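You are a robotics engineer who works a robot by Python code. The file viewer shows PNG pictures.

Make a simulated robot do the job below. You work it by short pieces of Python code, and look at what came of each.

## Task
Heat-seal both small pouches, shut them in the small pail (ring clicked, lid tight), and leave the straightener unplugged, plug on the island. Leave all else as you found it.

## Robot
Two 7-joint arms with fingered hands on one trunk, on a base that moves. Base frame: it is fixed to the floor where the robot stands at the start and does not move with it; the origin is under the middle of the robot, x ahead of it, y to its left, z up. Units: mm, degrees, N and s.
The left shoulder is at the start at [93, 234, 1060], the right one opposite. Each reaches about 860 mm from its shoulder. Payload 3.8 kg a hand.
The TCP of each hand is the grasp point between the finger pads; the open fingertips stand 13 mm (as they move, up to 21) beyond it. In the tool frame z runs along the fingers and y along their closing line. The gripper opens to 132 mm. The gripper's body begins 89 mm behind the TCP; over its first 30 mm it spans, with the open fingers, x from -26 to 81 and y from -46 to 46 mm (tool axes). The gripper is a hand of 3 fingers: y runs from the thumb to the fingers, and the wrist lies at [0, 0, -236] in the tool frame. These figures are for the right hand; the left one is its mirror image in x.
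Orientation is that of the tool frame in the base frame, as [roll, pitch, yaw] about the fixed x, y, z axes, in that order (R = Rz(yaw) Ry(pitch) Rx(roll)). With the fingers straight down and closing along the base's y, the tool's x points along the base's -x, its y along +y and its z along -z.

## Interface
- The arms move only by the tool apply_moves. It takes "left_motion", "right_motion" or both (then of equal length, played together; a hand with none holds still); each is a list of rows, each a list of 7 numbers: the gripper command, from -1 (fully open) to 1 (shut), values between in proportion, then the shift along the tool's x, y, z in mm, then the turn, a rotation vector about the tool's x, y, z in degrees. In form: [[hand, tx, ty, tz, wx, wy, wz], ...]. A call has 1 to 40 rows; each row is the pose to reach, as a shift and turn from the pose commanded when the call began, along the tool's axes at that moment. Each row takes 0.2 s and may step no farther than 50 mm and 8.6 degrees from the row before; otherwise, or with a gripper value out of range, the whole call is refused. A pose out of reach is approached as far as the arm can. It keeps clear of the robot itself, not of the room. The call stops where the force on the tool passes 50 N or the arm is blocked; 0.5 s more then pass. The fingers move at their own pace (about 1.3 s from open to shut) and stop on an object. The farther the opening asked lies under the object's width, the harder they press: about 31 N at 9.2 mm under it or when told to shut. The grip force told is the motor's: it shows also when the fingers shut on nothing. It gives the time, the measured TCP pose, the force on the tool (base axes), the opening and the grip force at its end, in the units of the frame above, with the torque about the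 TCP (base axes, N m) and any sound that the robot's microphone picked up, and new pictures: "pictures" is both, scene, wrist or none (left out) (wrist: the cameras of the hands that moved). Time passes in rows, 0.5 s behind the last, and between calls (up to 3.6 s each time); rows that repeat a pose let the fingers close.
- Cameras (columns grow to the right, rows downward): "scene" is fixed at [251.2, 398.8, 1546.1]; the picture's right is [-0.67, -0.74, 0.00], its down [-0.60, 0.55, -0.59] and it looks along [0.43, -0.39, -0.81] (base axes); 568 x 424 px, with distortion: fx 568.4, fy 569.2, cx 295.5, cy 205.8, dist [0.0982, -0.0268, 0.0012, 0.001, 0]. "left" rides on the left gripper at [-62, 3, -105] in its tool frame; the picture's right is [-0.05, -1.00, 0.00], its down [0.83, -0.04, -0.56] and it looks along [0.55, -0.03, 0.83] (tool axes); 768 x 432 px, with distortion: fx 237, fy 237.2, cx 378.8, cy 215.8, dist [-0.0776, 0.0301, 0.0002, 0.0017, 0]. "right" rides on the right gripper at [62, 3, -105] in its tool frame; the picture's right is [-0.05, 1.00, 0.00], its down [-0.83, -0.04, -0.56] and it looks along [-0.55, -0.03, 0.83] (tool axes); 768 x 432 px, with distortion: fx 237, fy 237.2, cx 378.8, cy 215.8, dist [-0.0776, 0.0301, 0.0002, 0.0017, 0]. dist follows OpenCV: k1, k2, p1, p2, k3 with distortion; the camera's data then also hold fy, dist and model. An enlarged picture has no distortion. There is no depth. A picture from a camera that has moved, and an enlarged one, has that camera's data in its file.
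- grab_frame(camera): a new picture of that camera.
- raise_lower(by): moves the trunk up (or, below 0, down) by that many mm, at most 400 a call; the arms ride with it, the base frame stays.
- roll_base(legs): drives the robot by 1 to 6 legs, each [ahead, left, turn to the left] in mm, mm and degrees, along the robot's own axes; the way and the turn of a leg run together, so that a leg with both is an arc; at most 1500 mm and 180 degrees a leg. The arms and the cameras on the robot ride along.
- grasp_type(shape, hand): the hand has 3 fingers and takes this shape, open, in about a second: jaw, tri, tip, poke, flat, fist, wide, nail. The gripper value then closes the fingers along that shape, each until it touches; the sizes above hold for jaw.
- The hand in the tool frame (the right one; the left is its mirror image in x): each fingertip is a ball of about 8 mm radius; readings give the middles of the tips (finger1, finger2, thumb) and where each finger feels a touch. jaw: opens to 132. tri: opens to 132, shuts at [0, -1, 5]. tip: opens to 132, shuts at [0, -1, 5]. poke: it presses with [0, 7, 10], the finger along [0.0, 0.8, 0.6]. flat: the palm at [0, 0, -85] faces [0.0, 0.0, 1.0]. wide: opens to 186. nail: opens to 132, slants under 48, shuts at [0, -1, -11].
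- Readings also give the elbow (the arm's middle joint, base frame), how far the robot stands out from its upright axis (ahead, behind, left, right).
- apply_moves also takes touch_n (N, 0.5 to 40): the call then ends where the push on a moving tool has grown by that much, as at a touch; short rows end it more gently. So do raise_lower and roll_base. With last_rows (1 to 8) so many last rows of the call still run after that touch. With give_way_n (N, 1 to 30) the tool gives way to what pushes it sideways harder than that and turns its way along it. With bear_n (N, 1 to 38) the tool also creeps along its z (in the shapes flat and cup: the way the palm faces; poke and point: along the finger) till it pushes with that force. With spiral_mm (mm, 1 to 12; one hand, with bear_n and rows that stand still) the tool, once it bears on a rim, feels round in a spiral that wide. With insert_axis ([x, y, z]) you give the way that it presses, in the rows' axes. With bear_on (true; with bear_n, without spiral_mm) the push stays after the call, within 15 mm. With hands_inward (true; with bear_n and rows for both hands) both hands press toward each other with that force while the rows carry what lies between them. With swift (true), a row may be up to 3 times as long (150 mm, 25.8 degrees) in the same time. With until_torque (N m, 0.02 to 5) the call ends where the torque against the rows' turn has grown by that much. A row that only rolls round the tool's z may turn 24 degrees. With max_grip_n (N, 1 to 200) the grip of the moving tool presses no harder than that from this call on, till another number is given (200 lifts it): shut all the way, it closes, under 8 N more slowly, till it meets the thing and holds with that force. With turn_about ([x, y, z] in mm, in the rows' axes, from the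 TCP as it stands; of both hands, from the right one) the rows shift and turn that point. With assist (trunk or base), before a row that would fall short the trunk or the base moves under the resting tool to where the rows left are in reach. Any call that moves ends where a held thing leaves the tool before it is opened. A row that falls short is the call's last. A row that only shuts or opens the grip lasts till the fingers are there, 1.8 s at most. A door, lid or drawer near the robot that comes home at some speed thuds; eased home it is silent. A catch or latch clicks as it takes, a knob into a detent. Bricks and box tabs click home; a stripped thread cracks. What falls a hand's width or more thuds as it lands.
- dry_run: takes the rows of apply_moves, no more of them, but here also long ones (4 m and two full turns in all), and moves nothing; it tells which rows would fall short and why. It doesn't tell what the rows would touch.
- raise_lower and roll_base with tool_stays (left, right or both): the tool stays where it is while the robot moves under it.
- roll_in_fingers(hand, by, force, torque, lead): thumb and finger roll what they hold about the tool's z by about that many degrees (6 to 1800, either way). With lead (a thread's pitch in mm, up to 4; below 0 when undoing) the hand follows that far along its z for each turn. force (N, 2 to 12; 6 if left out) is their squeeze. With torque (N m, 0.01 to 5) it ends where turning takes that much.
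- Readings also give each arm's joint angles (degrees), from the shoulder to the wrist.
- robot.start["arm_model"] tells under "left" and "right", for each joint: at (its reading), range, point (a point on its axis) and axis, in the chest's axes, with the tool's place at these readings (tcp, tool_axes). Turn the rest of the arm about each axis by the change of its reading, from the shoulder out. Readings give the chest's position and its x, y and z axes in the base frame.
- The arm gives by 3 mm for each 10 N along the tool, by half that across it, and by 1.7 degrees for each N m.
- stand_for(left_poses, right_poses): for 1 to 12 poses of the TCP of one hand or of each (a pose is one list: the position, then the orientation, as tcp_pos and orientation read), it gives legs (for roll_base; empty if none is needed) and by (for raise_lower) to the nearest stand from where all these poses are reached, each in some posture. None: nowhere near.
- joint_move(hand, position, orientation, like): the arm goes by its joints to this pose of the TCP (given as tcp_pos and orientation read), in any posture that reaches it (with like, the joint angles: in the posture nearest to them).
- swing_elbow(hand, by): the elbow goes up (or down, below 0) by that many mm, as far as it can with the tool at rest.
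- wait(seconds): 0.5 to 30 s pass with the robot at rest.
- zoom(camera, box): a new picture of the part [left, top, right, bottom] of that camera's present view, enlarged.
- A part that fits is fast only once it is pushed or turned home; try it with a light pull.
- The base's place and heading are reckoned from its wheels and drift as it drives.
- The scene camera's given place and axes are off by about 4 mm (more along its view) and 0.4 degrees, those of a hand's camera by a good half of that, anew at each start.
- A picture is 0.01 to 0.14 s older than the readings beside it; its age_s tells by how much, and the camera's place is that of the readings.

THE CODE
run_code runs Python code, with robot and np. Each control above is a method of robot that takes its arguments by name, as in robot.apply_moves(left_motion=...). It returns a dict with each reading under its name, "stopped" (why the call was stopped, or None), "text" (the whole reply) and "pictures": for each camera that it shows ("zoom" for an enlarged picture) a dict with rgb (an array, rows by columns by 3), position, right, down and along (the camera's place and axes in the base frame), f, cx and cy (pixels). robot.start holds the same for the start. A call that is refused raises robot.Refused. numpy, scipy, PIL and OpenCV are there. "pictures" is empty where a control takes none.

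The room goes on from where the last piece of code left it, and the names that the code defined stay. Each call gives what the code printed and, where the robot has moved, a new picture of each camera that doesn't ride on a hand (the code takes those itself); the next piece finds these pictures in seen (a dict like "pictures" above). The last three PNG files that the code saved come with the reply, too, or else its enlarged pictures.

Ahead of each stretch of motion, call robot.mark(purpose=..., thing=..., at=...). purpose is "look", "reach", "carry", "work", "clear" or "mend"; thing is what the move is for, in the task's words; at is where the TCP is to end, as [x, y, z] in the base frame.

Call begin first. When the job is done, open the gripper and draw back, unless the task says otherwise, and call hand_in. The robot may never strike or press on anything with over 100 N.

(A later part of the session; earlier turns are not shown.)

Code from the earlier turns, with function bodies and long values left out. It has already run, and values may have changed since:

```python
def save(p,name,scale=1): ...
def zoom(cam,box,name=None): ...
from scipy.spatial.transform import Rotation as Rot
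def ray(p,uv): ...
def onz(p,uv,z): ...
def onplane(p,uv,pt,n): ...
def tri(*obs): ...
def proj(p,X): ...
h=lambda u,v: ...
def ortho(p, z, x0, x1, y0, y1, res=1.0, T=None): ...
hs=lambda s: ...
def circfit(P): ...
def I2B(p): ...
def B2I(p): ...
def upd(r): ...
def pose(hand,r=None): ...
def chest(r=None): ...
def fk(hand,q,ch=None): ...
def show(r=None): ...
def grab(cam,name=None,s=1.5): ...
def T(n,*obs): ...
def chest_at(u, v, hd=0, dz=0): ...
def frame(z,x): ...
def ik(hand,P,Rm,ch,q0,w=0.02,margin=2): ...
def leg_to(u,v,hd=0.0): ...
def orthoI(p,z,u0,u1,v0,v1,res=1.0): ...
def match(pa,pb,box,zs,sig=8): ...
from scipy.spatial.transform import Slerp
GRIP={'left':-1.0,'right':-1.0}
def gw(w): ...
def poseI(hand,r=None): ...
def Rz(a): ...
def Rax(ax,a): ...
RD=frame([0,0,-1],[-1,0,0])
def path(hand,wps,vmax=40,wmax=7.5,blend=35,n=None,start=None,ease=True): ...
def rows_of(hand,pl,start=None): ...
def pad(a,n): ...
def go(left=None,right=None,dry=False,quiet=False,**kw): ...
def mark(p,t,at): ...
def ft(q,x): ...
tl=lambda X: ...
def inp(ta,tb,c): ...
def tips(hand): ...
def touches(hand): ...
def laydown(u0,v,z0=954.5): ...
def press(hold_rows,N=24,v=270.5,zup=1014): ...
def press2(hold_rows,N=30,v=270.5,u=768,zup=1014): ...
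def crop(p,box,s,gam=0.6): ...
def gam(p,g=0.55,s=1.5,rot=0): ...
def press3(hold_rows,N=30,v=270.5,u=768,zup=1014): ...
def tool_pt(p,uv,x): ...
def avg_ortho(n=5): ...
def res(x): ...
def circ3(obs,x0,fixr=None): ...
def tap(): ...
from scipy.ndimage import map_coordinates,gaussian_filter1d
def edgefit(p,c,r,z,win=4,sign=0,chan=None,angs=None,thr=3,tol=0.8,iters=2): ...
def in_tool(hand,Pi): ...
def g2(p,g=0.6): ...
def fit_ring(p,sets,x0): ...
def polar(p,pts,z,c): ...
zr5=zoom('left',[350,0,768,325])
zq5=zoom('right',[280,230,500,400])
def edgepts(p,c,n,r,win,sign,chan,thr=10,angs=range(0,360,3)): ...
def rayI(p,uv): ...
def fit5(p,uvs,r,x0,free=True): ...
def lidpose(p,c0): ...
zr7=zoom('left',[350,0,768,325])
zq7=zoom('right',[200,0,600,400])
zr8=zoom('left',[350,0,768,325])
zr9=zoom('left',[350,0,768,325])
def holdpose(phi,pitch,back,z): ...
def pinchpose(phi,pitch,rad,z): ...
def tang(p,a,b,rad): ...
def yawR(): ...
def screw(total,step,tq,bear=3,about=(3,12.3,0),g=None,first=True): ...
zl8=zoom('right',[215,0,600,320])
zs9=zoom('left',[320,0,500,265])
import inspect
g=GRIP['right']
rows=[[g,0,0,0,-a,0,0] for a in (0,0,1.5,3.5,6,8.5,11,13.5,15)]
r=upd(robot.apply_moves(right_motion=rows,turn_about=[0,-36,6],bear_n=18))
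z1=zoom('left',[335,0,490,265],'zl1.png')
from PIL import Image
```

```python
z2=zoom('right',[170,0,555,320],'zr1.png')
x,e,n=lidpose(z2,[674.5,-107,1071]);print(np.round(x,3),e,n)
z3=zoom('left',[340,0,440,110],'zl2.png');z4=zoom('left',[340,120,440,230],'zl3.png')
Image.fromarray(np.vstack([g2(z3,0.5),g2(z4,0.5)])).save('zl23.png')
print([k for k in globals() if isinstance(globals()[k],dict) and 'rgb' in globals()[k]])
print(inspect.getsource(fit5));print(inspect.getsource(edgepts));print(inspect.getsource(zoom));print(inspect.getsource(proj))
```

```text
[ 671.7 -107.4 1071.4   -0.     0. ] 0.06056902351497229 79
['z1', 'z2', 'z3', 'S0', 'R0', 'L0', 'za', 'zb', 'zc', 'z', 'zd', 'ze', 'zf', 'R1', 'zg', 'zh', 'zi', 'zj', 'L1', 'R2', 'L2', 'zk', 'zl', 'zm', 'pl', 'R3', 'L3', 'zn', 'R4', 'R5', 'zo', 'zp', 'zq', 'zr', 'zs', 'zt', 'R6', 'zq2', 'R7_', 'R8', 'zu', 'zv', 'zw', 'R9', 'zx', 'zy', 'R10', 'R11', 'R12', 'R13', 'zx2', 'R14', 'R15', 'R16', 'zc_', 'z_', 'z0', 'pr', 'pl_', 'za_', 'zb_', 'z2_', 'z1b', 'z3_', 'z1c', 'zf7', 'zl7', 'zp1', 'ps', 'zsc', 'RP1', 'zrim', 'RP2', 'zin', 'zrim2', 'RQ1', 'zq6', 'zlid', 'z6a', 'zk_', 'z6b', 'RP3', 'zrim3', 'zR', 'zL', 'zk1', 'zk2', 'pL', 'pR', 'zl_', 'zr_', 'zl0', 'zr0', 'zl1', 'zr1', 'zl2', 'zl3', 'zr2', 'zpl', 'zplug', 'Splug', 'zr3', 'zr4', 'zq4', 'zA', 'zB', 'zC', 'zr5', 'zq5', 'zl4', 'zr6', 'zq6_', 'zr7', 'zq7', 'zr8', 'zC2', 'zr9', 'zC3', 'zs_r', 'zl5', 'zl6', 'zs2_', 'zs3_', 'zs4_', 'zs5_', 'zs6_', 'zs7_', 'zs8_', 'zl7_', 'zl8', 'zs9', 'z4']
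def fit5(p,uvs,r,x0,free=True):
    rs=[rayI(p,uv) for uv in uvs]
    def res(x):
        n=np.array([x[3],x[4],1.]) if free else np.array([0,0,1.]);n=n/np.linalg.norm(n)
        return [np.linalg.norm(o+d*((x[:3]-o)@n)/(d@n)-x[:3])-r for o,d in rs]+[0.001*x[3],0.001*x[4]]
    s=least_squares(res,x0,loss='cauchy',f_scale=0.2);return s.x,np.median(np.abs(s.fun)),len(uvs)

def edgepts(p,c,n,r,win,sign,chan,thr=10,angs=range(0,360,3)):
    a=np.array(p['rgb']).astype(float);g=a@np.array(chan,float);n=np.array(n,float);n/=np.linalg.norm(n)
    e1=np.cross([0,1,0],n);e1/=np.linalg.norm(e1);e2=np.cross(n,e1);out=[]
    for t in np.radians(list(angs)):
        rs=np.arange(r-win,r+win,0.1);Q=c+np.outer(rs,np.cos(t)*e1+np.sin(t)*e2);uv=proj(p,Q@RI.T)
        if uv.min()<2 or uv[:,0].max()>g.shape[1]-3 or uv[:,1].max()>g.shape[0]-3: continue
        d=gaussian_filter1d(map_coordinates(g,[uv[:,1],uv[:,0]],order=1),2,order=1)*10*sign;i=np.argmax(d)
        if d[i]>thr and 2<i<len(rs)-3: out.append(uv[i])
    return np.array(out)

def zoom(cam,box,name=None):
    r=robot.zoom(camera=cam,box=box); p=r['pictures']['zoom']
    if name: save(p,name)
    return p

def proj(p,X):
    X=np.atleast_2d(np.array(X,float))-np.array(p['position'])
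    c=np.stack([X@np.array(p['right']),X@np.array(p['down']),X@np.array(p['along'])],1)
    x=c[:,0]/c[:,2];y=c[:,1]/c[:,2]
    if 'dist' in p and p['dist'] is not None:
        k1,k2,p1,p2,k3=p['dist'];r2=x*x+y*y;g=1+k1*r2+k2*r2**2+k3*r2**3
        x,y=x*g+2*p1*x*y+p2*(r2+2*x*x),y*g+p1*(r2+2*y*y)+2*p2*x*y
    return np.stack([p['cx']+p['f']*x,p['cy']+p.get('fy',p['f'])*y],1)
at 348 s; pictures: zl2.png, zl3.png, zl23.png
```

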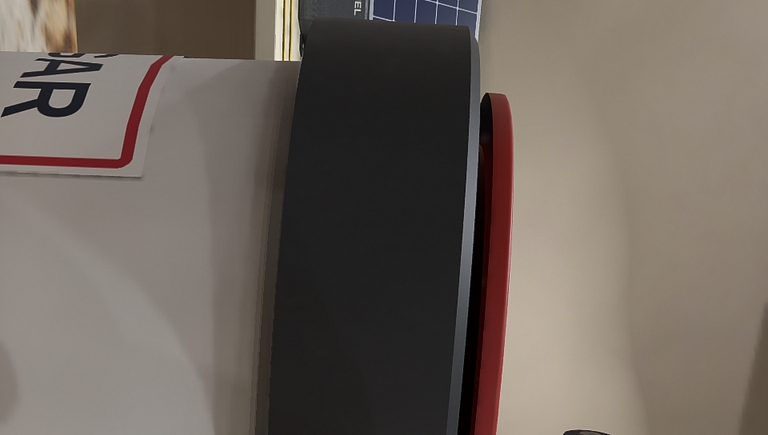

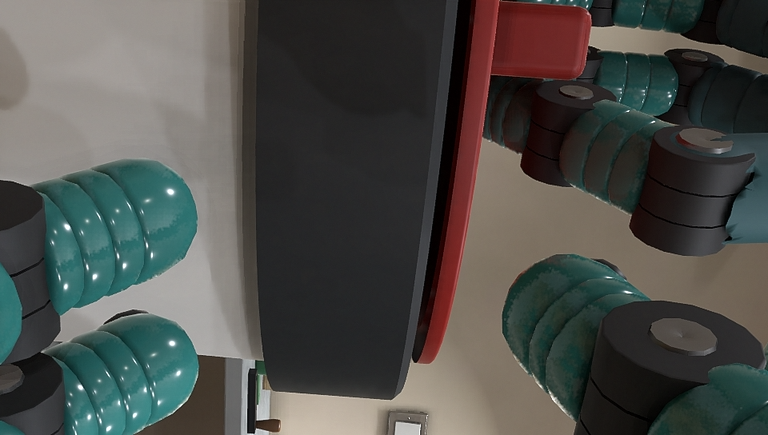

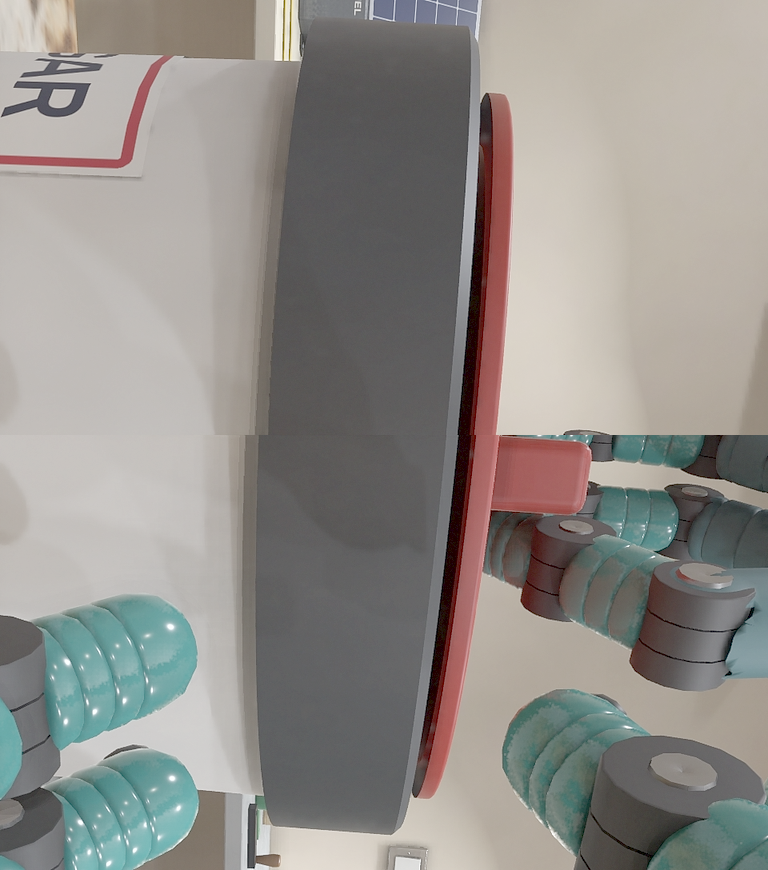

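```python
print('now',x[:3].round(2).tolist(),np.degrees(x[3:]).round(2).tolist())
for nm in ['zs_r','zs2_','zs3_','zs4_','zs5_','zs6_','zs7_','zs8_','zs9']:
    p=globals()[nm]
    try:
        xx,e,n=lidpose(p,[672,-107,1071]);print(nm,xx[:3].round(2).tolist(),np.degrees(xx[3:]).round(2).tolist(),round(e,2),n,B2I(p['position']))
    except Exception as ex: print(nm,ex)
for nm in ['zl4','zl5','zl6','zl7_','zl8','z1']:
    p=globals()[nm];print(nm,B2I(p['position']),p['f'],np.array(p['rgb']).shape)
Image.fromarray(np.vstack([g2(zl8,0.55),g2(z1,0.55)])).save('cmp.png')
```

```text
now [671.68, -107.38, 1071.41] [-0.71, 0.11]
zs_r [695.55, -78.38, 1071.0] [-556.48, 1038.09] 0.04 8 [ 695.7  125.  1122.2]
zs2_ [671.75, -109.44, 1080.92] [-1.71, -0.15] 0.0 3 [ 693.5  112.2 1048. ]
zs3_ [668.88, -102.21, 1071.66] [-0.19, -1.65] 0.15 31 [ 693.7  112.2 1048.3]
zs4_ [669.44, -100.33, 1068.61] [-1.21, -5.45] 0.19 27 [ 695.7  110.3 1042.4]
zs5_ [670.16, -102.55, 1071.21] [0.02, -2.06] 0.14 34 [ 695.7  110.5 1042.3]
zs6_ [670.09, -103.55, 1070.49] [0.07, -0.71] 0.17 45 [ 695.5  110.2 1042.4]
zs7_ [669.25, -103.38, 1070.58] [-0.1, -0.77] 0.28 46 [ 694.2  108.1 1049.3]
zs8_ [676.15, -105.36, 1070.65] [0.01, -0.6] 0.27 41 [ 692.9  108.8 1047. ]
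zs9 [675.6, -105.8, 1069.89] [0.04, -1.12] 0.42 37 [ 686.4  145.7 1049.4]
zl4 [ 692.8 -384.2 1253.8] 332.2 (435, 768, 3)
zl5 [ 694.3 -213.3 1213.8] 332.2 (435, 768, 3)
zl6 [ 691.3 -158.8 1205.4] 306.4 (435, 768, 3)
zl7_ [ 726.9  -95.8 1190.2] 306.4 (435, 768, 3)
zl8 [ 726.2 -100.1 1191.4] 306.4 (435, 768, 3)
z1 [ 685.5  146.  1050.1] 372.8 (435, 768, 3)
at 348 s; pictures: cmp.png
```

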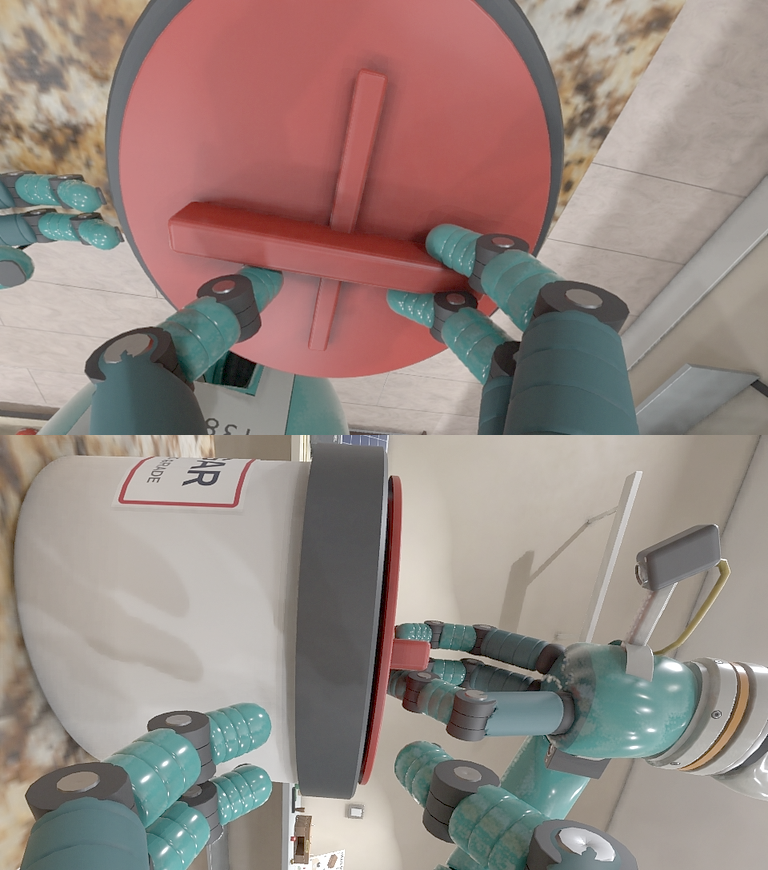

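```python
for nm in ['zl6','zl7_','zl8']:
    p=globals()[nm];xx,e,n=lidpose(p,[673,-107,1071]);print(nm,xx[:3].round(2).tolist(),np.degrees(xx[3:]).round(2).tolist(),round(e,2),n)
print(zs9['f'],zs9['cx'],zs9['cy'],z1['cx'],z1['cy'])
A=g2(zs9,0.55);B=g2(z1,0.55)
import cv2
cr=lambda a:cv2.resize(a[0:380,200:460],None,fx=2.4,fy=2.4,interpolation=cv2.INTER_CUBIC)
Image.fromarray(np.hstack([cr(A),cr(B)])).save('cmp.png')
```

```text
zl6 [667.54, -102.68, 1085.69] [-0.6, 0.76] 0.04 40
zl7_ [666.72, -108.19, 1070.62] [-0.24, -0.46] 0.08 85
zl8 [673.54, -107.26, 1070.91] [-0.06, -0.62] 0.03 79
372.5 333.1 356.2 328.9 356.4
at 348 s; pictures: cmp.png
```

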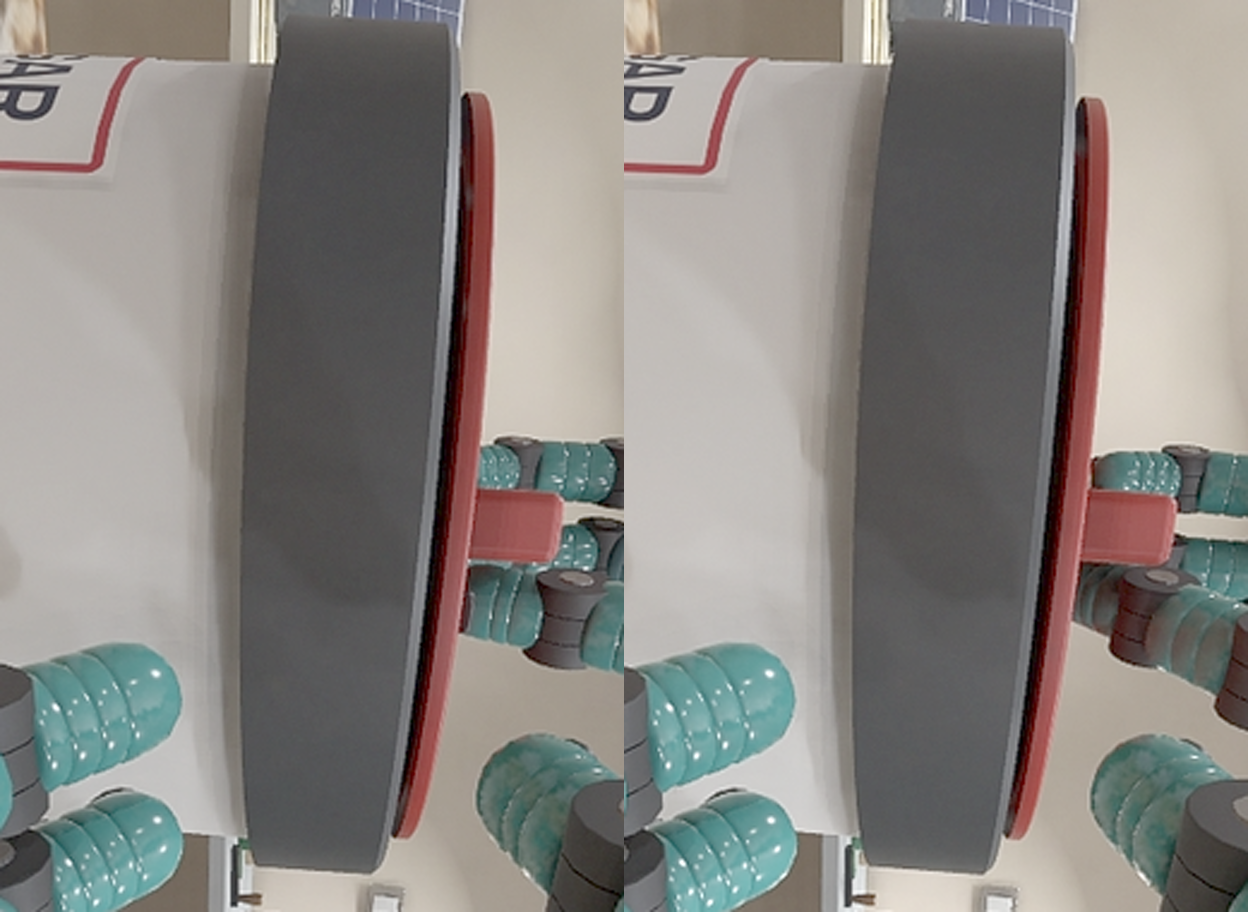

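```python
import linecache
print(screw.__code__.co_filename, go.__code__.co_filename)
ks=[k for k in linecache.cache if k.startswith(screw.__code__.co_filename[:5])]
print(len(ks),ks[-5:])
```

```text
code162 code17
90 ['code174', 'code175', 'code176', 'code177', 'code178']
at 348 s; pictures: none, as the robot has not moved
```

```python
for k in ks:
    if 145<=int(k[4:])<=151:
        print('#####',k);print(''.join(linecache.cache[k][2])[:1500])
Image.fromarray(np.vstack([np.hstack([g2(zq5),g2(zq7)]),np.hstack([g2(zr5),g2(zr7)]),np.hstack([g2(zr8),g2(zr9)])])).save('z1.png')
```

```text
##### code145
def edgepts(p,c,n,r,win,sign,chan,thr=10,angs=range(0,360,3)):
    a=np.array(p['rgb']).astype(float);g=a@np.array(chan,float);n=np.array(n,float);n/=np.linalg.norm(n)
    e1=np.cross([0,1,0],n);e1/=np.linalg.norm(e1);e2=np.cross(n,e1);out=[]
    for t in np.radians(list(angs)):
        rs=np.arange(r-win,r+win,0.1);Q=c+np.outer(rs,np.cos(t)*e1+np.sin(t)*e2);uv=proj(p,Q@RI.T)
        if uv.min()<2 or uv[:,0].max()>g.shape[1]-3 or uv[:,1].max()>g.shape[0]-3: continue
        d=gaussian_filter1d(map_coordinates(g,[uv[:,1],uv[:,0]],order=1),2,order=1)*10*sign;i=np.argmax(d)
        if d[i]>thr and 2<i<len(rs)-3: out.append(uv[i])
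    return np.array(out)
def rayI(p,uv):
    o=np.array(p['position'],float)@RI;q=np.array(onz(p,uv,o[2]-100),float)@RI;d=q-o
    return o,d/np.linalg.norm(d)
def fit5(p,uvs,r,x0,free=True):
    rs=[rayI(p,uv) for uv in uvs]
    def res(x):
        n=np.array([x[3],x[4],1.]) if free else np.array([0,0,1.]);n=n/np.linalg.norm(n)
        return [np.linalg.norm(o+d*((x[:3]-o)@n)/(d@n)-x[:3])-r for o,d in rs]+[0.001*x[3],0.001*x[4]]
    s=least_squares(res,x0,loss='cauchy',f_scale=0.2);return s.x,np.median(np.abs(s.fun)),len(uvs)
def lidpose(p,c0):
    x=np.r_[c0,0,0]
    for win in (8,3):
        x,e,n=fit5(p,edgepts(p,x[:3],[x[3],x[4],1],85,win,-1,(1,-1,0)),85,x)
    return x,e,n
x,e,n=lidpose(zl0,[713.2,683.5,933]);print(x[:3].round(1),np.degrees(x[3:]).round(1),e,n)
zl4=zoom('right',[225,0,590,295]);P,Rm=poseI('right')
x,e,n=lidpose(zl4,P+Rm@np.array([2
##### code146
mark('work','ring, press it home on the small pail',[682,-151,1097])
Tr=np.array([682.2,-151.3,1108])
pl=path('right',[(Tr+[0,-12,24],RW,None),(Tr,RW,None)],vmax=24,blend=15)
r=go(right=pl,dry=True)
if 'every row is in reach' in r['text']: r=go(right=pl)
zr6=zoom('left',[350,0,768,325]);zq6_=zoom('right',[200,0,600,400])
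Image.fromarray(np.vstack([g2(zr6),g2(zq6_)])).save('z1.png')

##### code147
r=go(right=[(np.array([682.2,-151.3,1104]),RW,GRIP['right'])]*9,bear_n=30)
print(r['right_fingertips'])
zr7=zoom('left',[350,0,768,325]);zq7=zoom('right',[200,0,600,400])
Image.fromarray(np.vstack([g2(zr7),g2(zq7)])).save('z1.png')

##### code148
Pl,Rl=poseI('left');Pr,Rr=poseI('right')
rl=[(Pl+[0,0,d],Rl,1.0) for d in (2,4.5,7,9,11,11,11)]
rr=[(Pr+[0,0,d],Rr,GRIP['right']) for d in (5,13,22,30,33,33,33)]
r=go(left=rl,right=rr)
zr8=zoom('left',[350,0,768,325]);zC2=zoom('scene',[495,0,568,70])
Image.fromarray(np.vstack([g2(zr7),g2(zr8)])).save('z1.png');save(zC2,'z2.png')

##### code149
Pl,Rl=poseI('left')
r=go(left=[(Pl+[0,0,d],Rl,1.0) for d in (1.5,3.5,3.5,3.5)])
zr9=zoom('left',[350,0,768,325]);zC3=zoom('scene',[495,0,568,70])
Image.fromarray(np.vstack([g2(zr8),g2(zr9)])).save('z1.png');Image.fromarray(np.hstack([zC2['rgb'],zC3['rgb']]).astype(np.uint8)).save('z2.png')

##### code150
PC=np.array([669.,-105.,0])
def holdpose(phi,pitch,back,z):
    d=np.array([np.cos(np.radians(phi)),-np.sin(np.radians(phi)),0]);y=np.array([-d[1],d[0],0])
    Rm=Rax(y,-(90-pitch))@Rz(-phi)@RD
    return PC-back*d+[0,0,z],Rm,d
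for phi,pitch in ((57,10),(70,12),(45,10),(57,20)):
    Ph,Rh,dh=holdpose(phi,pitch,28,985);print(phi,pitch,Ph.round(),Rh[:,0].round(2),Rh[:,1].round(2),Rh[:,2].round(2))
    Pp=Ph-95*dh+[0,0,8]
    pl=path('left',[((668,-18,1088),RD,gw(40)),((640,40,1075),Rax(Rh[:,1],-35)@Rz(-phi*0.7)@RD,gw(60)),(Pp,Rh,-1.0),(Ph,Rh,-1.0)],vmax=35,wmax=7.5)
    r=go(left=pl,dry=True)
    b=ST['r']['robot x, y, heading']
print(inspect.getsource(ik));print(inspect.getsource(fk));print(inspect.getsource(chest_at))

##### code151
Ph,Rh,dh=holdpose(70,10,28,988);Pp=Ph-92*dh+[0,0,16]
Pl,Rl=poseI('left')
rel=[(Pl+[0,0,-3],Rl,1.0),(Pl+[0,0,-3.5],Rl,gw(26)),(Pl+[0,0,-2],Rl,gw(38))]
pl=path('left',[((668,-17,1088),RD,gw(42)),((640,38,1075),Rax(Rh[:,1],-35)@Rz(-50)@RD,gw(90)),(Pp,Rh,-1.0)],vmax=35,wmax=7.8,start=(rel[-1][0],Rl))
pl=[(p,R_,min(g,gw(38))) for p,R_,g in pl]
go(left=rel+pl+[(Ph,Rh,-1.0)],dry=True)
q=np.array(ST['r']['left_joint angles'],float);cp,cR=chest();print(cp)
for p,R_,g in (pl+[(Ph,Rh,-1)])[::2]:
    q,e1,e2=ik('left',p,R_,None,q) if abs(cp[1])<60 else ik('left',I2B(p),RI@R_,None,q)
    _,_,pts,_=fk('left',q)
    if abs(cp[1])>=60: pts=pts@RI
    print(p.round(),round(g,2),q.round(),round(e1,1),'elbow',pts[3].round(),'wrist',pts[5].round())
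at 348 s; pictures: z1.png
```

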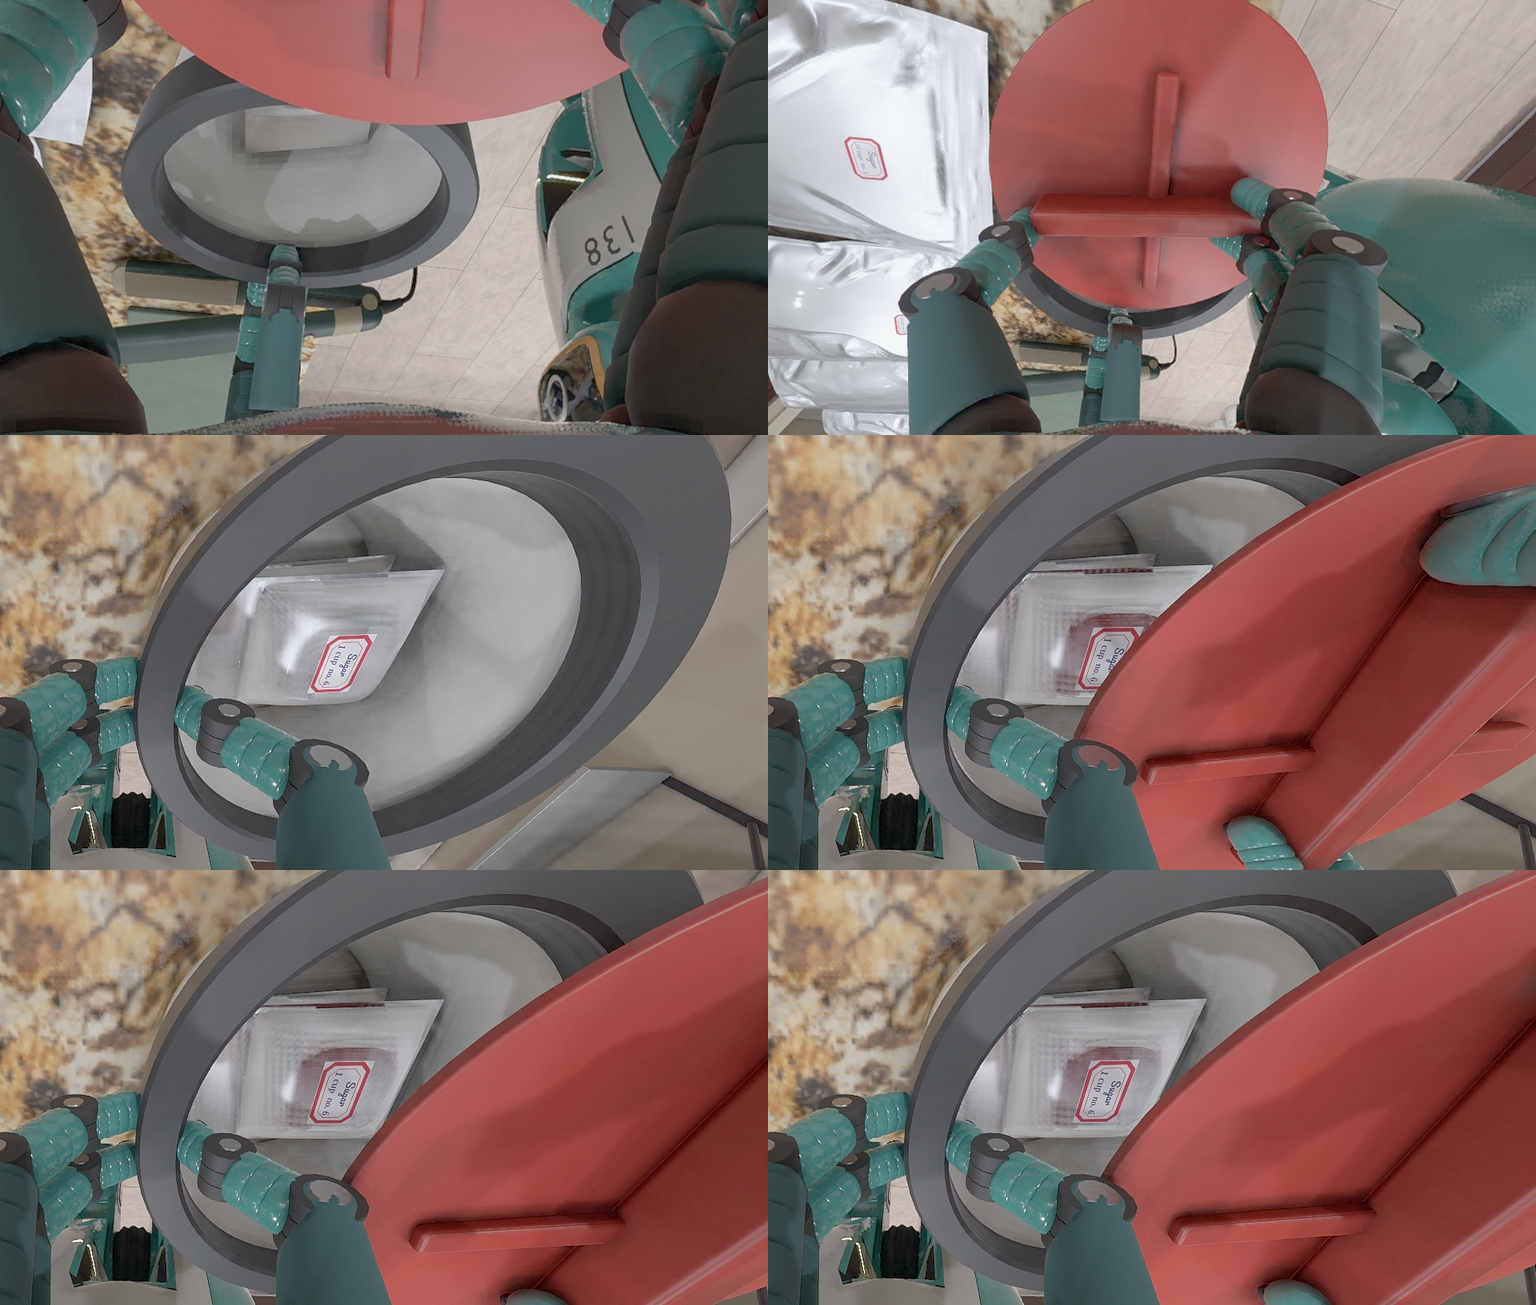

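```python
g=GRIP['right']
rows=[[g,0,0,0,-a,0,0] for a in (2,4.5,7,8)]
r=upd(robot.apply_moves(right_motion=rows,turn_about=[0,-25,5],bear_n=10));show()
print(tips('right').round(1),touches('right'))
z2=zoom('right',[150,0,555,320],'zr1.png');zs10=zoom('left',[335,0,490,265],'zl1.png')
x,e,n=lidpose(z2,[673,-107,1071]);print(x[:3].round(2).tolist(),np.degrees(x[3:]).round(2).tolist(),e,n)
```

```text
t 349.0 stopped: None
left I [ 642.7   33.  1049.1] x [-0.98, -0.18, 0.0] y [-0.01, 0.04, -1.0] z [0.18, -0.98, -0.04] F [-0.2 -0.2  0.2] T [-0.0, 0.02, -0.01] w 40.6 g 0.1 q [26.2, 55.0, -29.7, 128.9, -64.3, 28.0, -54.2] elb [ 420.6  494.1 1004.5]
right I [ 664.6 -105.3 1094.7] x [0.98, 0.22, 0.0] y [0.19, -0.88, 0.44] z [0.1, -0.42, -0.9] F [ 1.9  0.2 16. ] T [0.33, 0.03, -0.01] w 46.1 g 0.0 q [122.8, 45.2, -89.9, 110.6, 109.4, -101.0, 163.5] elb [ 595.  -293.9 1363. ]
base [292.3   9.3] 0.6 trunk [-480.0, 2.0]
   right_touch : [None, None, [0.9, -28.1, 11.8]]
   right joints allow a turn about the tool's z of : [10.0, -340.0]
[[ 683.2 -133.7 1104.6]
 [ 659.7 -137.9 1103.2]
 [ 659.1  -83.2 1082. ]] [None, None, [661.2, -85.4, 1071.8]]
[673.07, -106.74, 1071.3] [-0.82, 0.05] 0.06305494232394437 81
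at 349 s; pictures: scene, zr1.png, zl1.png
```

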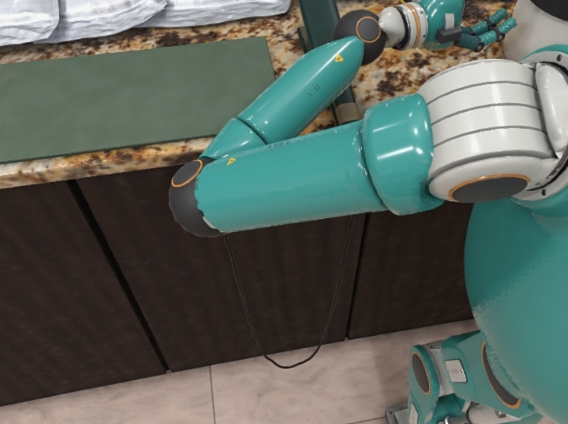

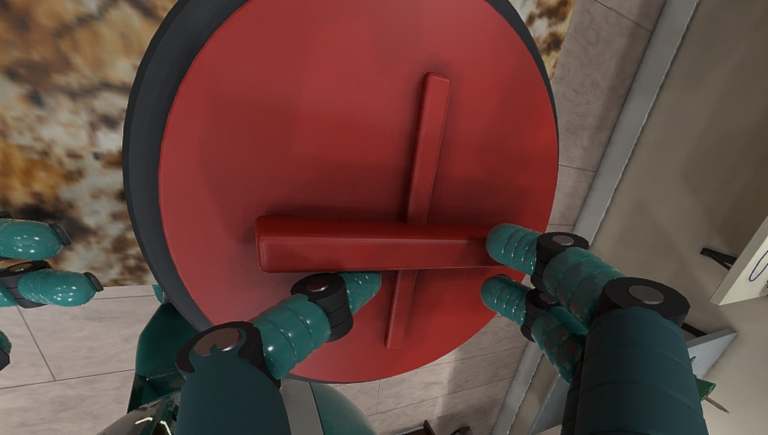

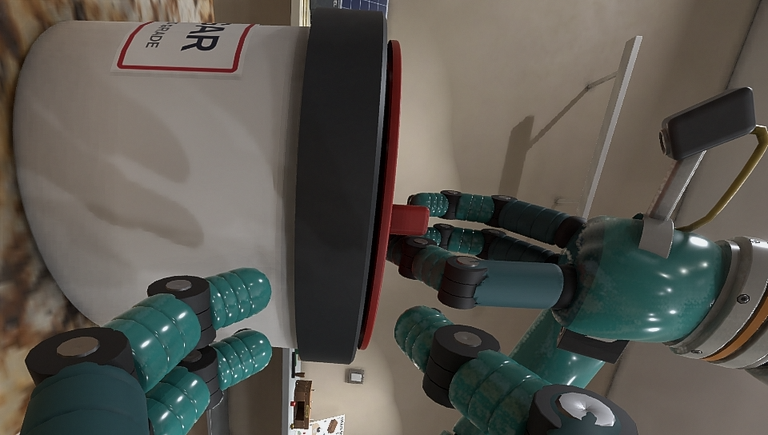

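```python
def onzI(p,uv,z):
    o,d=rayI(p,uv);return o+d*(z-o[2])/d[2]
a,b=onzI(z2,(436,74),1076),onzI(z2,(394,346),1076);print('rib',a.round(1),b.round(1),np.degrees(np.arctan2(*(a-b)[1::-1])),(a+b)/2)
a,b=onzI(z2,(262,271),1091),onzI(z2,(480,267),1091);print('bar',a.round(1),b.round(1),np.degrees(np.arctan2(*(a-b)[1::-1])))
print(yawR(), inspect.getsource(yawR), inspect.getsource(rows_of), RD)
```

```text
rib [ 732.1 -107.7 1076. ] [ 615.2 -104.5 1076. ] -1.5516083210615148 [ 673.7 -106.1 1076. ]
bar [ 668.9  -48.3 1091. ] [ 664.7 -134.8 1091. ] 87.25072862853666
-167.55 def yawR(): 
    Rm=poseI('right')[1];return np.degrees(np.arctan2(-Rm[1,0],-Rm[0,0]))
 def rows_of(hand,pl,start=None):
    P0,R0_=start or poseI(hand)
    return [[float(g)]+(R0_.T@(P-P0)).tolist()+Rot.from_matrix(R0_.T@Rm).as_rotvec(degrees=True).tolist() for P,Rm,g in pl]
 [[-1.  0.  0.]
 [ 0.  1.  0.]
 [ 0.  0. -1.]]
at 349 s; pictures: none, as the robot has not moved
```

```python
C=np.array([674.0,-106.5,0]);PSI_W=28.4
RWN=Rz(PSI_W)@RD
Hov=C+6*RWN[:,0]+[0,0,1112]
P0,R0_=poseI('right');y0=yawR();Rv=Rz(y0)@RD
sl=Slerp([0,1],Rot.from_matrix([R0_,Rv]))
pl=[(P0+[0,0,dz],sl([f]).as_matrix()[0],gw(w)) for dz,f,w in ((5,.12,50),(11,.40,50),(15.5,.70,54),(18,1,60))]
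steps=np.array([12,20,23.5,23.5,23.5,23.5,23.5,22,16,8.5]);steps=steps*(PSI_W-y0)/steps.sum();print(steps.max())
cs=np.cumsum(steps);P1=pl[-1][0]
for c in cs:
    f=c/cs[-1];pl.append((P1+(Hov-P1)*f,Rz(y0+c)@RD,gw(60+30*min(1,f*1.5))))
r=go(right=pl,dry=True)
if 'every row is in reach' in r['text']:
    mark('reach','lid of the small pail, to press the ring home and tighten',Hov-[0,0,27])
    r=go(right=pl,max_grip_n=200)
    z2=zoom('right',[215,0,600,320],'zr1.png')
    x,e,n=lidpose(z2,[673,-107,1071]);print(x[:3].round(2).tolist(),np.degrees(x[3:]).round(2).tolist(),e,n);print(tips('right').round(1),r['right_fingertips'])
```

```text
23.49400510204082
14 rows; DRY: right hand would fall short: row 13, 14 (row 13: joint 3, 7 at its end (1 is at the shoulder); short by 2.0 mm and 119.0 degrees; another posture of the arm reaches the last pose; with assist the robot looks for a place from which the rows are in reach)
right fingertips at the last pose, as now bent (base frame): [[504.0, -406.0, 1100.0], [528.0, -408.0, 1099.0], [514.0, -466.0, 1103.0]]
at 349 s; pictures: scene
```

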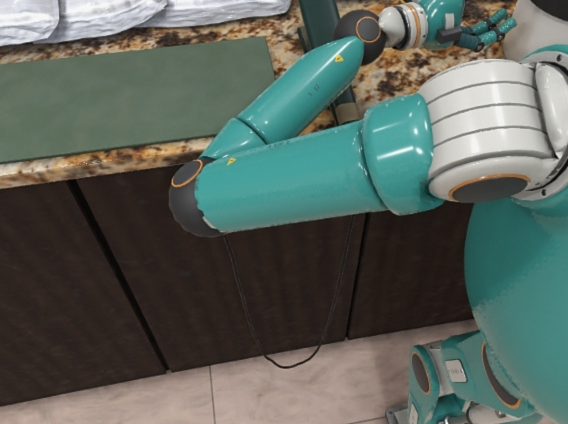

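```python
def rows_of(hand,pl,start=None):
    P0,R0_=start or poseI(hand);out=[];prev=np.zeros(3)
    for P,Rm,g in pl:
        w=Rot.from_matrix(R0_.T@Rm).as_rotvec(degrees=True);a=np.linalg.norm(w)
        if a>1e-6:
            w=min([w,w*(a-360)/a],key=lambda q:np.linalg.norm(q-prev))
        prev=w;out.append([float(g)]+(R0_.T@(P-P0)).tolist()+w.tolist())
    return out
r=go(right=pl,dry=True)
if 'every row is in reach' in r['text']:
    mark('reach','lid of the small pail, to press the ring home and tighten',Hov-[0,0,27])
    r=go(right=pl,max_grip_n=200)
    z2=zoom('right',[215,0,600,320],'zr1.png')
    x,e,n=lidpose(z2,[673,-107,1071]);print(x[:3].round(2).tolist(),np.degrees(x[3:]).round(2).tolist(),e,n);print(tips('right').round(1),r['right_fingertips'])
```

```text
14 rows; DRY: every row is in reach
right fingertips at the last pose, as now bent (base frame): [[504.0, -406.0, 1100.0], [528.0, -408.0, 1099.0], [514.0, -466.0, 1103.0]]
t 352.3 stopped: None
left I [ 643.8   32.1 1049.3] x [-0.98, -0.18, 0.01] y [-0.01, 0.04, -1.0] z [0.18, -0.98, -0.04] F [-0.6 -0.5  0.2] T [0.05, 0.02, -0.01] w 40.6 g 0.0 q [26.4, 55.1, -29.6, 129.1, -64.4, 27.8, -54.0] elb [ 419.6  497.9 1004.1]
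right I [ 668.5 -109.5 1105.9] x [-0.88, -0.48, 0.01] y [-0.48, 0.88, -0.01] z [-0.0, -0.01, -1.0] F [2.3 0.2 2.4] T [0.07, 0.04, -0.03] w 90.1 g 0.0 q [100.8, 58.1, -61.7, 112.7, 108.9, -100.8, -38.6] elb [ 590.6 -388.3 1281. ]
base [292.3   9.3] 0.6 trunk [-480.0, 2.0]
   right_touch : [[13.6, 52.3, 11.0], None, None]
   right joints allow a turn about the tool's z of : [220.0, -130.0]
[674.56, -106.61, 1073.18] [0.13, 0.29] 0.017666966901281 102
[[ 632.5  -68.4 1101. ]
 [ 653.9  -57.4 1100.4]
 [ 693.9 -157.3 1102.4]] [[12.0, 53.3, 4.4], [-12.1, 52.8, 4.9], [0.6, -54.1, 4.1]]
at 352 s; pictures: scene, zr1.png
```

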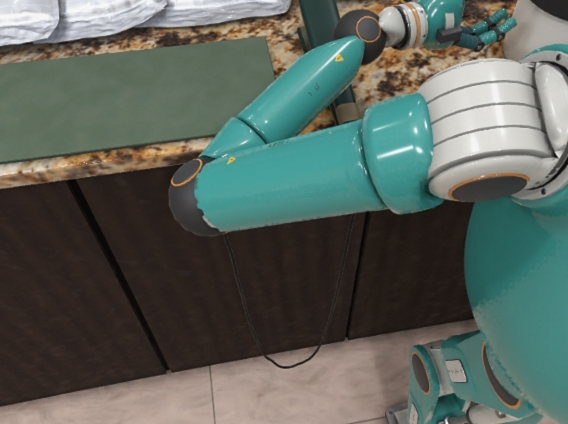

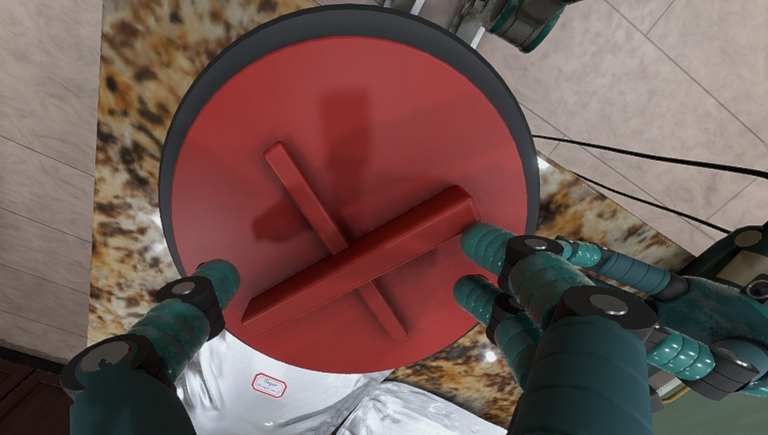

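```python
a,b=onzI(z2,(273,147),1078),onzI(z2,(402,340),1078);print('rib',a.round(1),b.round(1),np.degrees(np.arctan2(*(a-b)[1::-1])),(a+b)/2)
a,b=onzI(z2,(250,337),1093),onzI(z2,(462,231),1093);print('bar',a.round(1),b.round(1),np.degrees(np.arctan2(*(b-a)[1::-1])))
zs11=zoom('left',[335,0,490,265],'zl1.png');print(touches('right'))
```

```text
rib [ 642.  -155.3 1078. ] [ 706.9  -56.1 1078. ] -123.23463738698642 [ 674.5 -105.7 1078. ]
bar [ 728.8 -136.  1093. ] [ 635.1  -73.9 1093. ] 146.48955226921038
[[631.6, -70.2, 1094.4], None, None]
at 352 s; pictures: zl1.png
```

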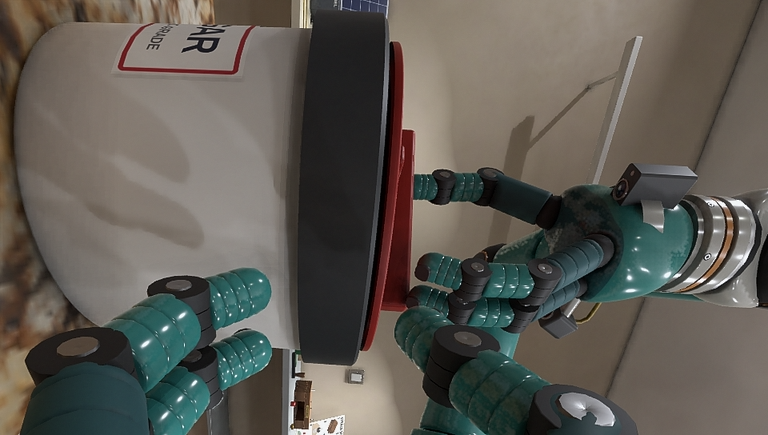

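```python
C=np.array([674.6,-106.2,0]);PSI_W=56.6+30
RWN=Rz(PSI_W)@RD
Hov=C+6*RWN[:,0]+[0,0,1115]
P0,R0_=poseI('right');y0=yawR();g=gw(90)
pl=[(P0+[0,0,5],R0_,g),(P0+[0,0,10],Rz(y0+1)@RD,g)]
P1=pl[-1][0]
for f in (0.2,0.55,0.87,1.0): pl.append((P1+(Hov-P1)*f,Rz(y0+1+(PSI_W-y0-1)*f)@RD,g))
pl+=[(Hov-[0,0,5],RWN,g),(Hov-[0,0,9],RWN,g)]
r=go(right=pl,dry=True)
if 'every row is in reach' in r['text']:
    mark('mend','lid of the small pail, to press the ring home and tighten',Hov-[0,0,29])
    r=go(right=pl)
    z2=zoom('right',[215,0,600,320],'zr1.png')
    x,e,n=lidpose(z2,[673,-107,1071]);print(x[:3].round(2).tolist(),np.degrees(x[3:]).round(2).tolist(),e,n);print(tips('right').round(1),r['right_fingertips'])
```

```text
8 rows; DRY: every row is in reach
right fingertips at the last pose, as now bent (base frame): [[468.0, -425.0, 1100.0], [481.0, -405.0, 1100.0], [563.0, -476.0, 1100.0]]
Traceback (most recent call last):
  File "code186", line 12, in <module>
    r=go(right=pl)
  File "code17", line 42, in go
    r=upd(robot.apply_moves(**a,**kw))
          ~~~~~~~~~~~~~~~~~^^^^^^^^^^
Refused: row 4 steps farther than a row can; nothing moved
at 352 s; pictures: scene
```

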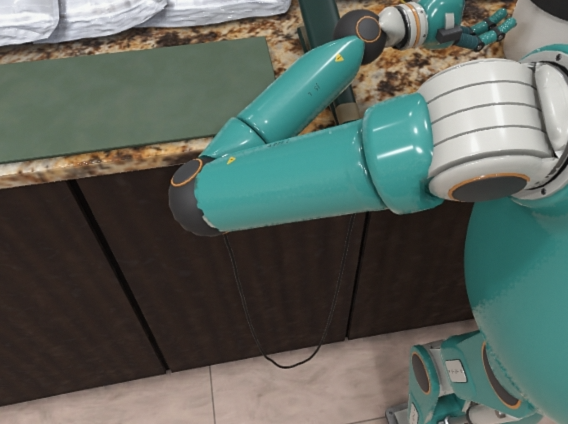

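```python
pl=[(P0+[0,0,5],R0_,g),(P0+[0,0,9]+(Hov-P0)*[.3,.3,0],Rz(y0+1)@RD,g),(Hov,Rz(y0+8)@RD,g)]
for a in (24,42): pl.append((Hov,Rz(y0+a)@RD,g))
pl+=[(Hov,Rz(PSI_W-4)@RD,g),(Hov-[0,0,4],RWN,g),(Hov-[0,0,9],RWN,g)]
r=go(right=pl)
z2=zoom('right',[215,0,600,320],'zr1.png')
x,e,n=lidpose(z2,[673,-107,1071]);print(x[:3].round(2).tolist(),np.degrees(x[3:]).round(2).tolist(),e,n);print(tips('right').round(1),r['right_fingertips'])
```

```text
t 354.3 stopped: None
left I [ 643.7   32.  1049.1] x [-0.98, -0.18, 0.01] y [-0.01, 0.04, -1.0] z [0.18, -0.98, -0.04] F [ 0.7 -0.5  0.3] T [0.03, -0.01, -0.05] w 40.6 g 0.1 q [26.3, 55.0, -29.7, 129.0, -64.3, 27.9, -54.1] elb [ 419.6  497.9 1004.1]
right I [ 673.4 -114.7 1105.9] x [-0.05, -1.0, -0.0] y [-1.0, 0.05, 0.0] z [-0.0, 0.0, -1.0] F [ 0.1  0.4 -0.5] T [-0.01, 0.02, 0.0] w 90.8 g 0.0 q [98.5, 57.9, -59.2, 111.9, 107.7, -102.0, -97.9] elb [ 592.2 -391.9 1272.6]
base [292.3   9.3] 0.6 trunk [-480.0, 2.0]
   right joints allow a turn about the tool's z of : [280.0, -70.0]
[673.75, -106.9, 1071.38] [-0.17, 0.21] 0.026106347558297216 105
[[ 619.6 -123.7 1101.5]
 [ 621.4  -99.7 1101. ]
 [ 727.4 -118.3 1101.8]] [[12.0, 53.3, 4.4], [-12.1, 52.8, 4.9], [0.6, -54.1, 4.1]]
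at 354 s; pictures: scene, zr1.png
```

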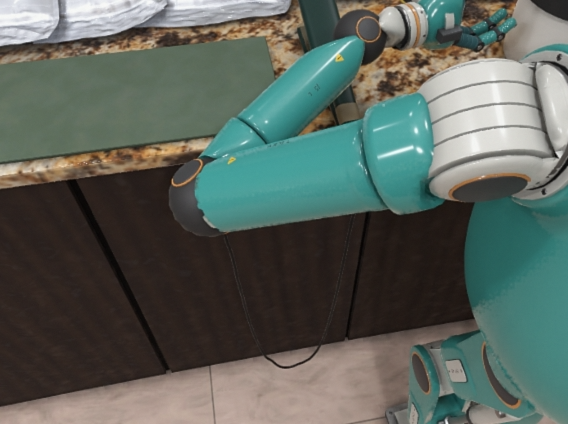

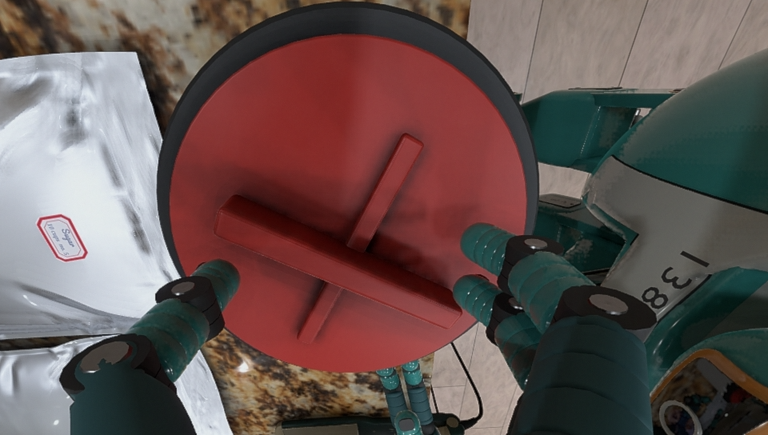

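```python
P,Rm=poseI('right');P=P+[0.3,0.8,0]
mark('work','ring, press it home on the small pail',[P[0],P[1],1084])
r=go(right=[(np.r_[P[:2],z_],RWN,g) for z_ in (1100,1092,1087.5)],quiet=True)
P,Rm=poseI('right')
r=go(right=[(P,Rm,g)]*9,bear_n=38)
print(tips('right').round(1),r['right_fingertips'])
zs12=zoom('left',[335,0,490,265],'zl1.png');z2=zoom('right',[200,0,600,330],'zr1.png')
```

```text
t 357.3 stopped: None
left I [ 642.3   31.7 1049.3] x [-0.98, -0.18, 0.01] y [-0.01, 0.04, -1.0] z [0.18, -0.98, -0.04] F [-0.8 -0.7  0.7] T [0.04, -0.03, 0.01] w 40.6 g 0.1 q [26.2, 54.9, -29.7, 128.9, -64.3, 28.0, -54.2] elb [ 419.2  494.5 1003.6]
right I [ 674.9 -111.6 1083.4] x [-0.06, -1.0, -0.0] y [-1.0, 0.06, 0.01] z [-0.01, 0.0, -1.0] F [ 0.3 -4.6 37.4] T [-0.14, 0.53, 0.01] w 91.0 g 0.0 q [95.9, 57.3, -59.9, 112.6, 105.5, -100.5, -97.8] elb [ 592.3 -393.6 1256.5]
base [292.3   9.3] 0.6 trunk [-480.0, 2.0]
   left_mean force : [0.07, 0.25, -0.16]
   right_mean force : [-1.06, -3.4, 30.2]
   right_touch : [[12.4, 56.3, 13.9], [-11.0, 56.6, 13.9], [0.9, -60.2, 13.0]]
   right joints allow a turn about the tool's z of : [310.0, -70.0]
[[ 620.9 -120.6 1079.5]
 [ 620.9  -96.1 1079.6]
 [ 728.7 -114.8 1079.3]] [[12.0, 53.3, 4.4], [-12.4, 54.7, 4.4], [0.1, -54.0, 3.5]]
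at 357 s; pictures: scene, zl1.png, zr1.png
```

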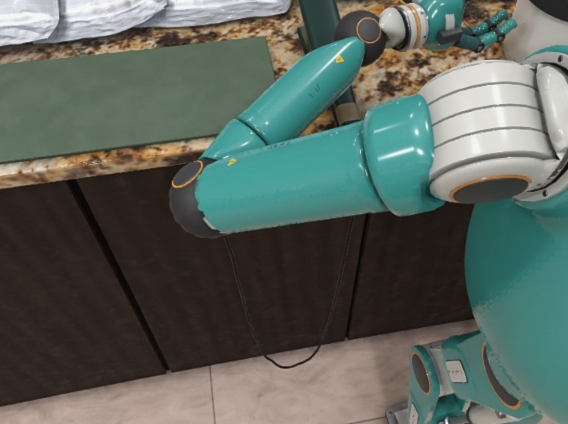

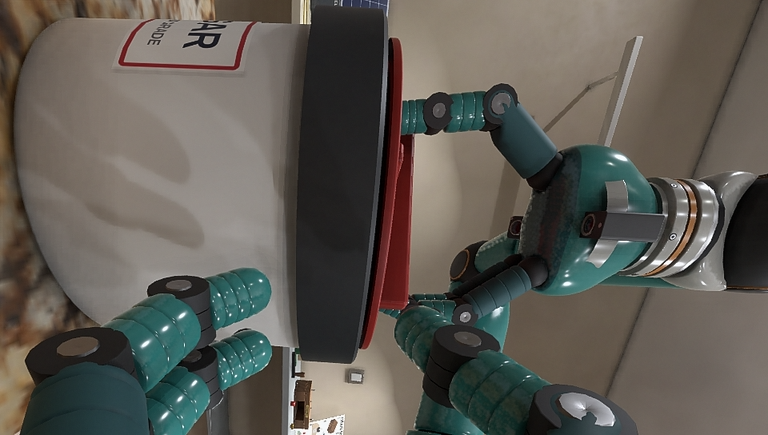

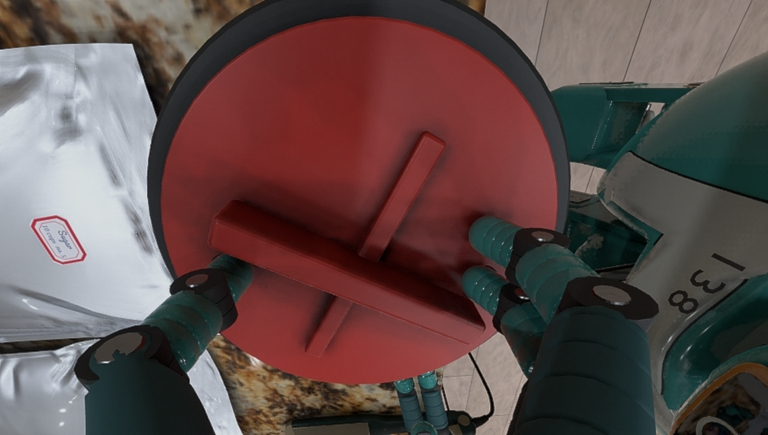

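```python
z3b=zoom('left',[340,0,440,110]);z4b=zoom('left',[340,120,440,230])
cr=lambda a,x0,x1:cv2.resize(a[:,x0:x1],None,fx=2,fy=2,interpolation=cv2.INTER_CUBIC)
Image.fromarray(np.hstack([cr(g2(z3,0.5),130,530),cr(g2(z3b,0.5),130,530)])).save('cmp.png')
def prof(p,row):
    a=np.array(p['rgb']).astype(float)[row-3:row+4].mean(0);gr=gaussian_filter1d(a,0.8,axis=0,order=1);m=np.linalg.norm(gr,axis=1)
    from scipy.signal import find_peaks
    pk,_=find_peaks(m[100:560],height=3.0);return [(int(i+100),int(m[i+100])) for i in pk]
for row in (150,400):
    print(row,prof(z3,row));print(row,prof(z3b,row))
```

```text
150 [(122, 58), (134, 59), (146, 7), (254, 3), (258, 3), (269, 6), (273, 5), (276, 7), (288, 12), (467, 72), (478, 75), (482, 15), (493, 26), (512, 53)]
150 [(122, 47), (135, 60), (147, 6), (255, 5), (269, 6), (273, 4), (276, 6), (288, 9), (468, 81), (479, 85), (482, 6), (493, 32), (513, 53)]
400 [(207, 3), (213, 4), (250, 11), (256, 18), (269, 13), (449, 19), (460, 47), (472, 10), (477, 26), (482, 4), (495, 15), (499, 74)]
400 [(210, 10), (251, 8), (257, 16), (270, 11), (451, 26), (462, 49), (474, 11), (479, 32), (497, 15), (501, 20), (505, 33), (533, 50), (538, 80)]
at 357 s; pictures: cmp.png
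```

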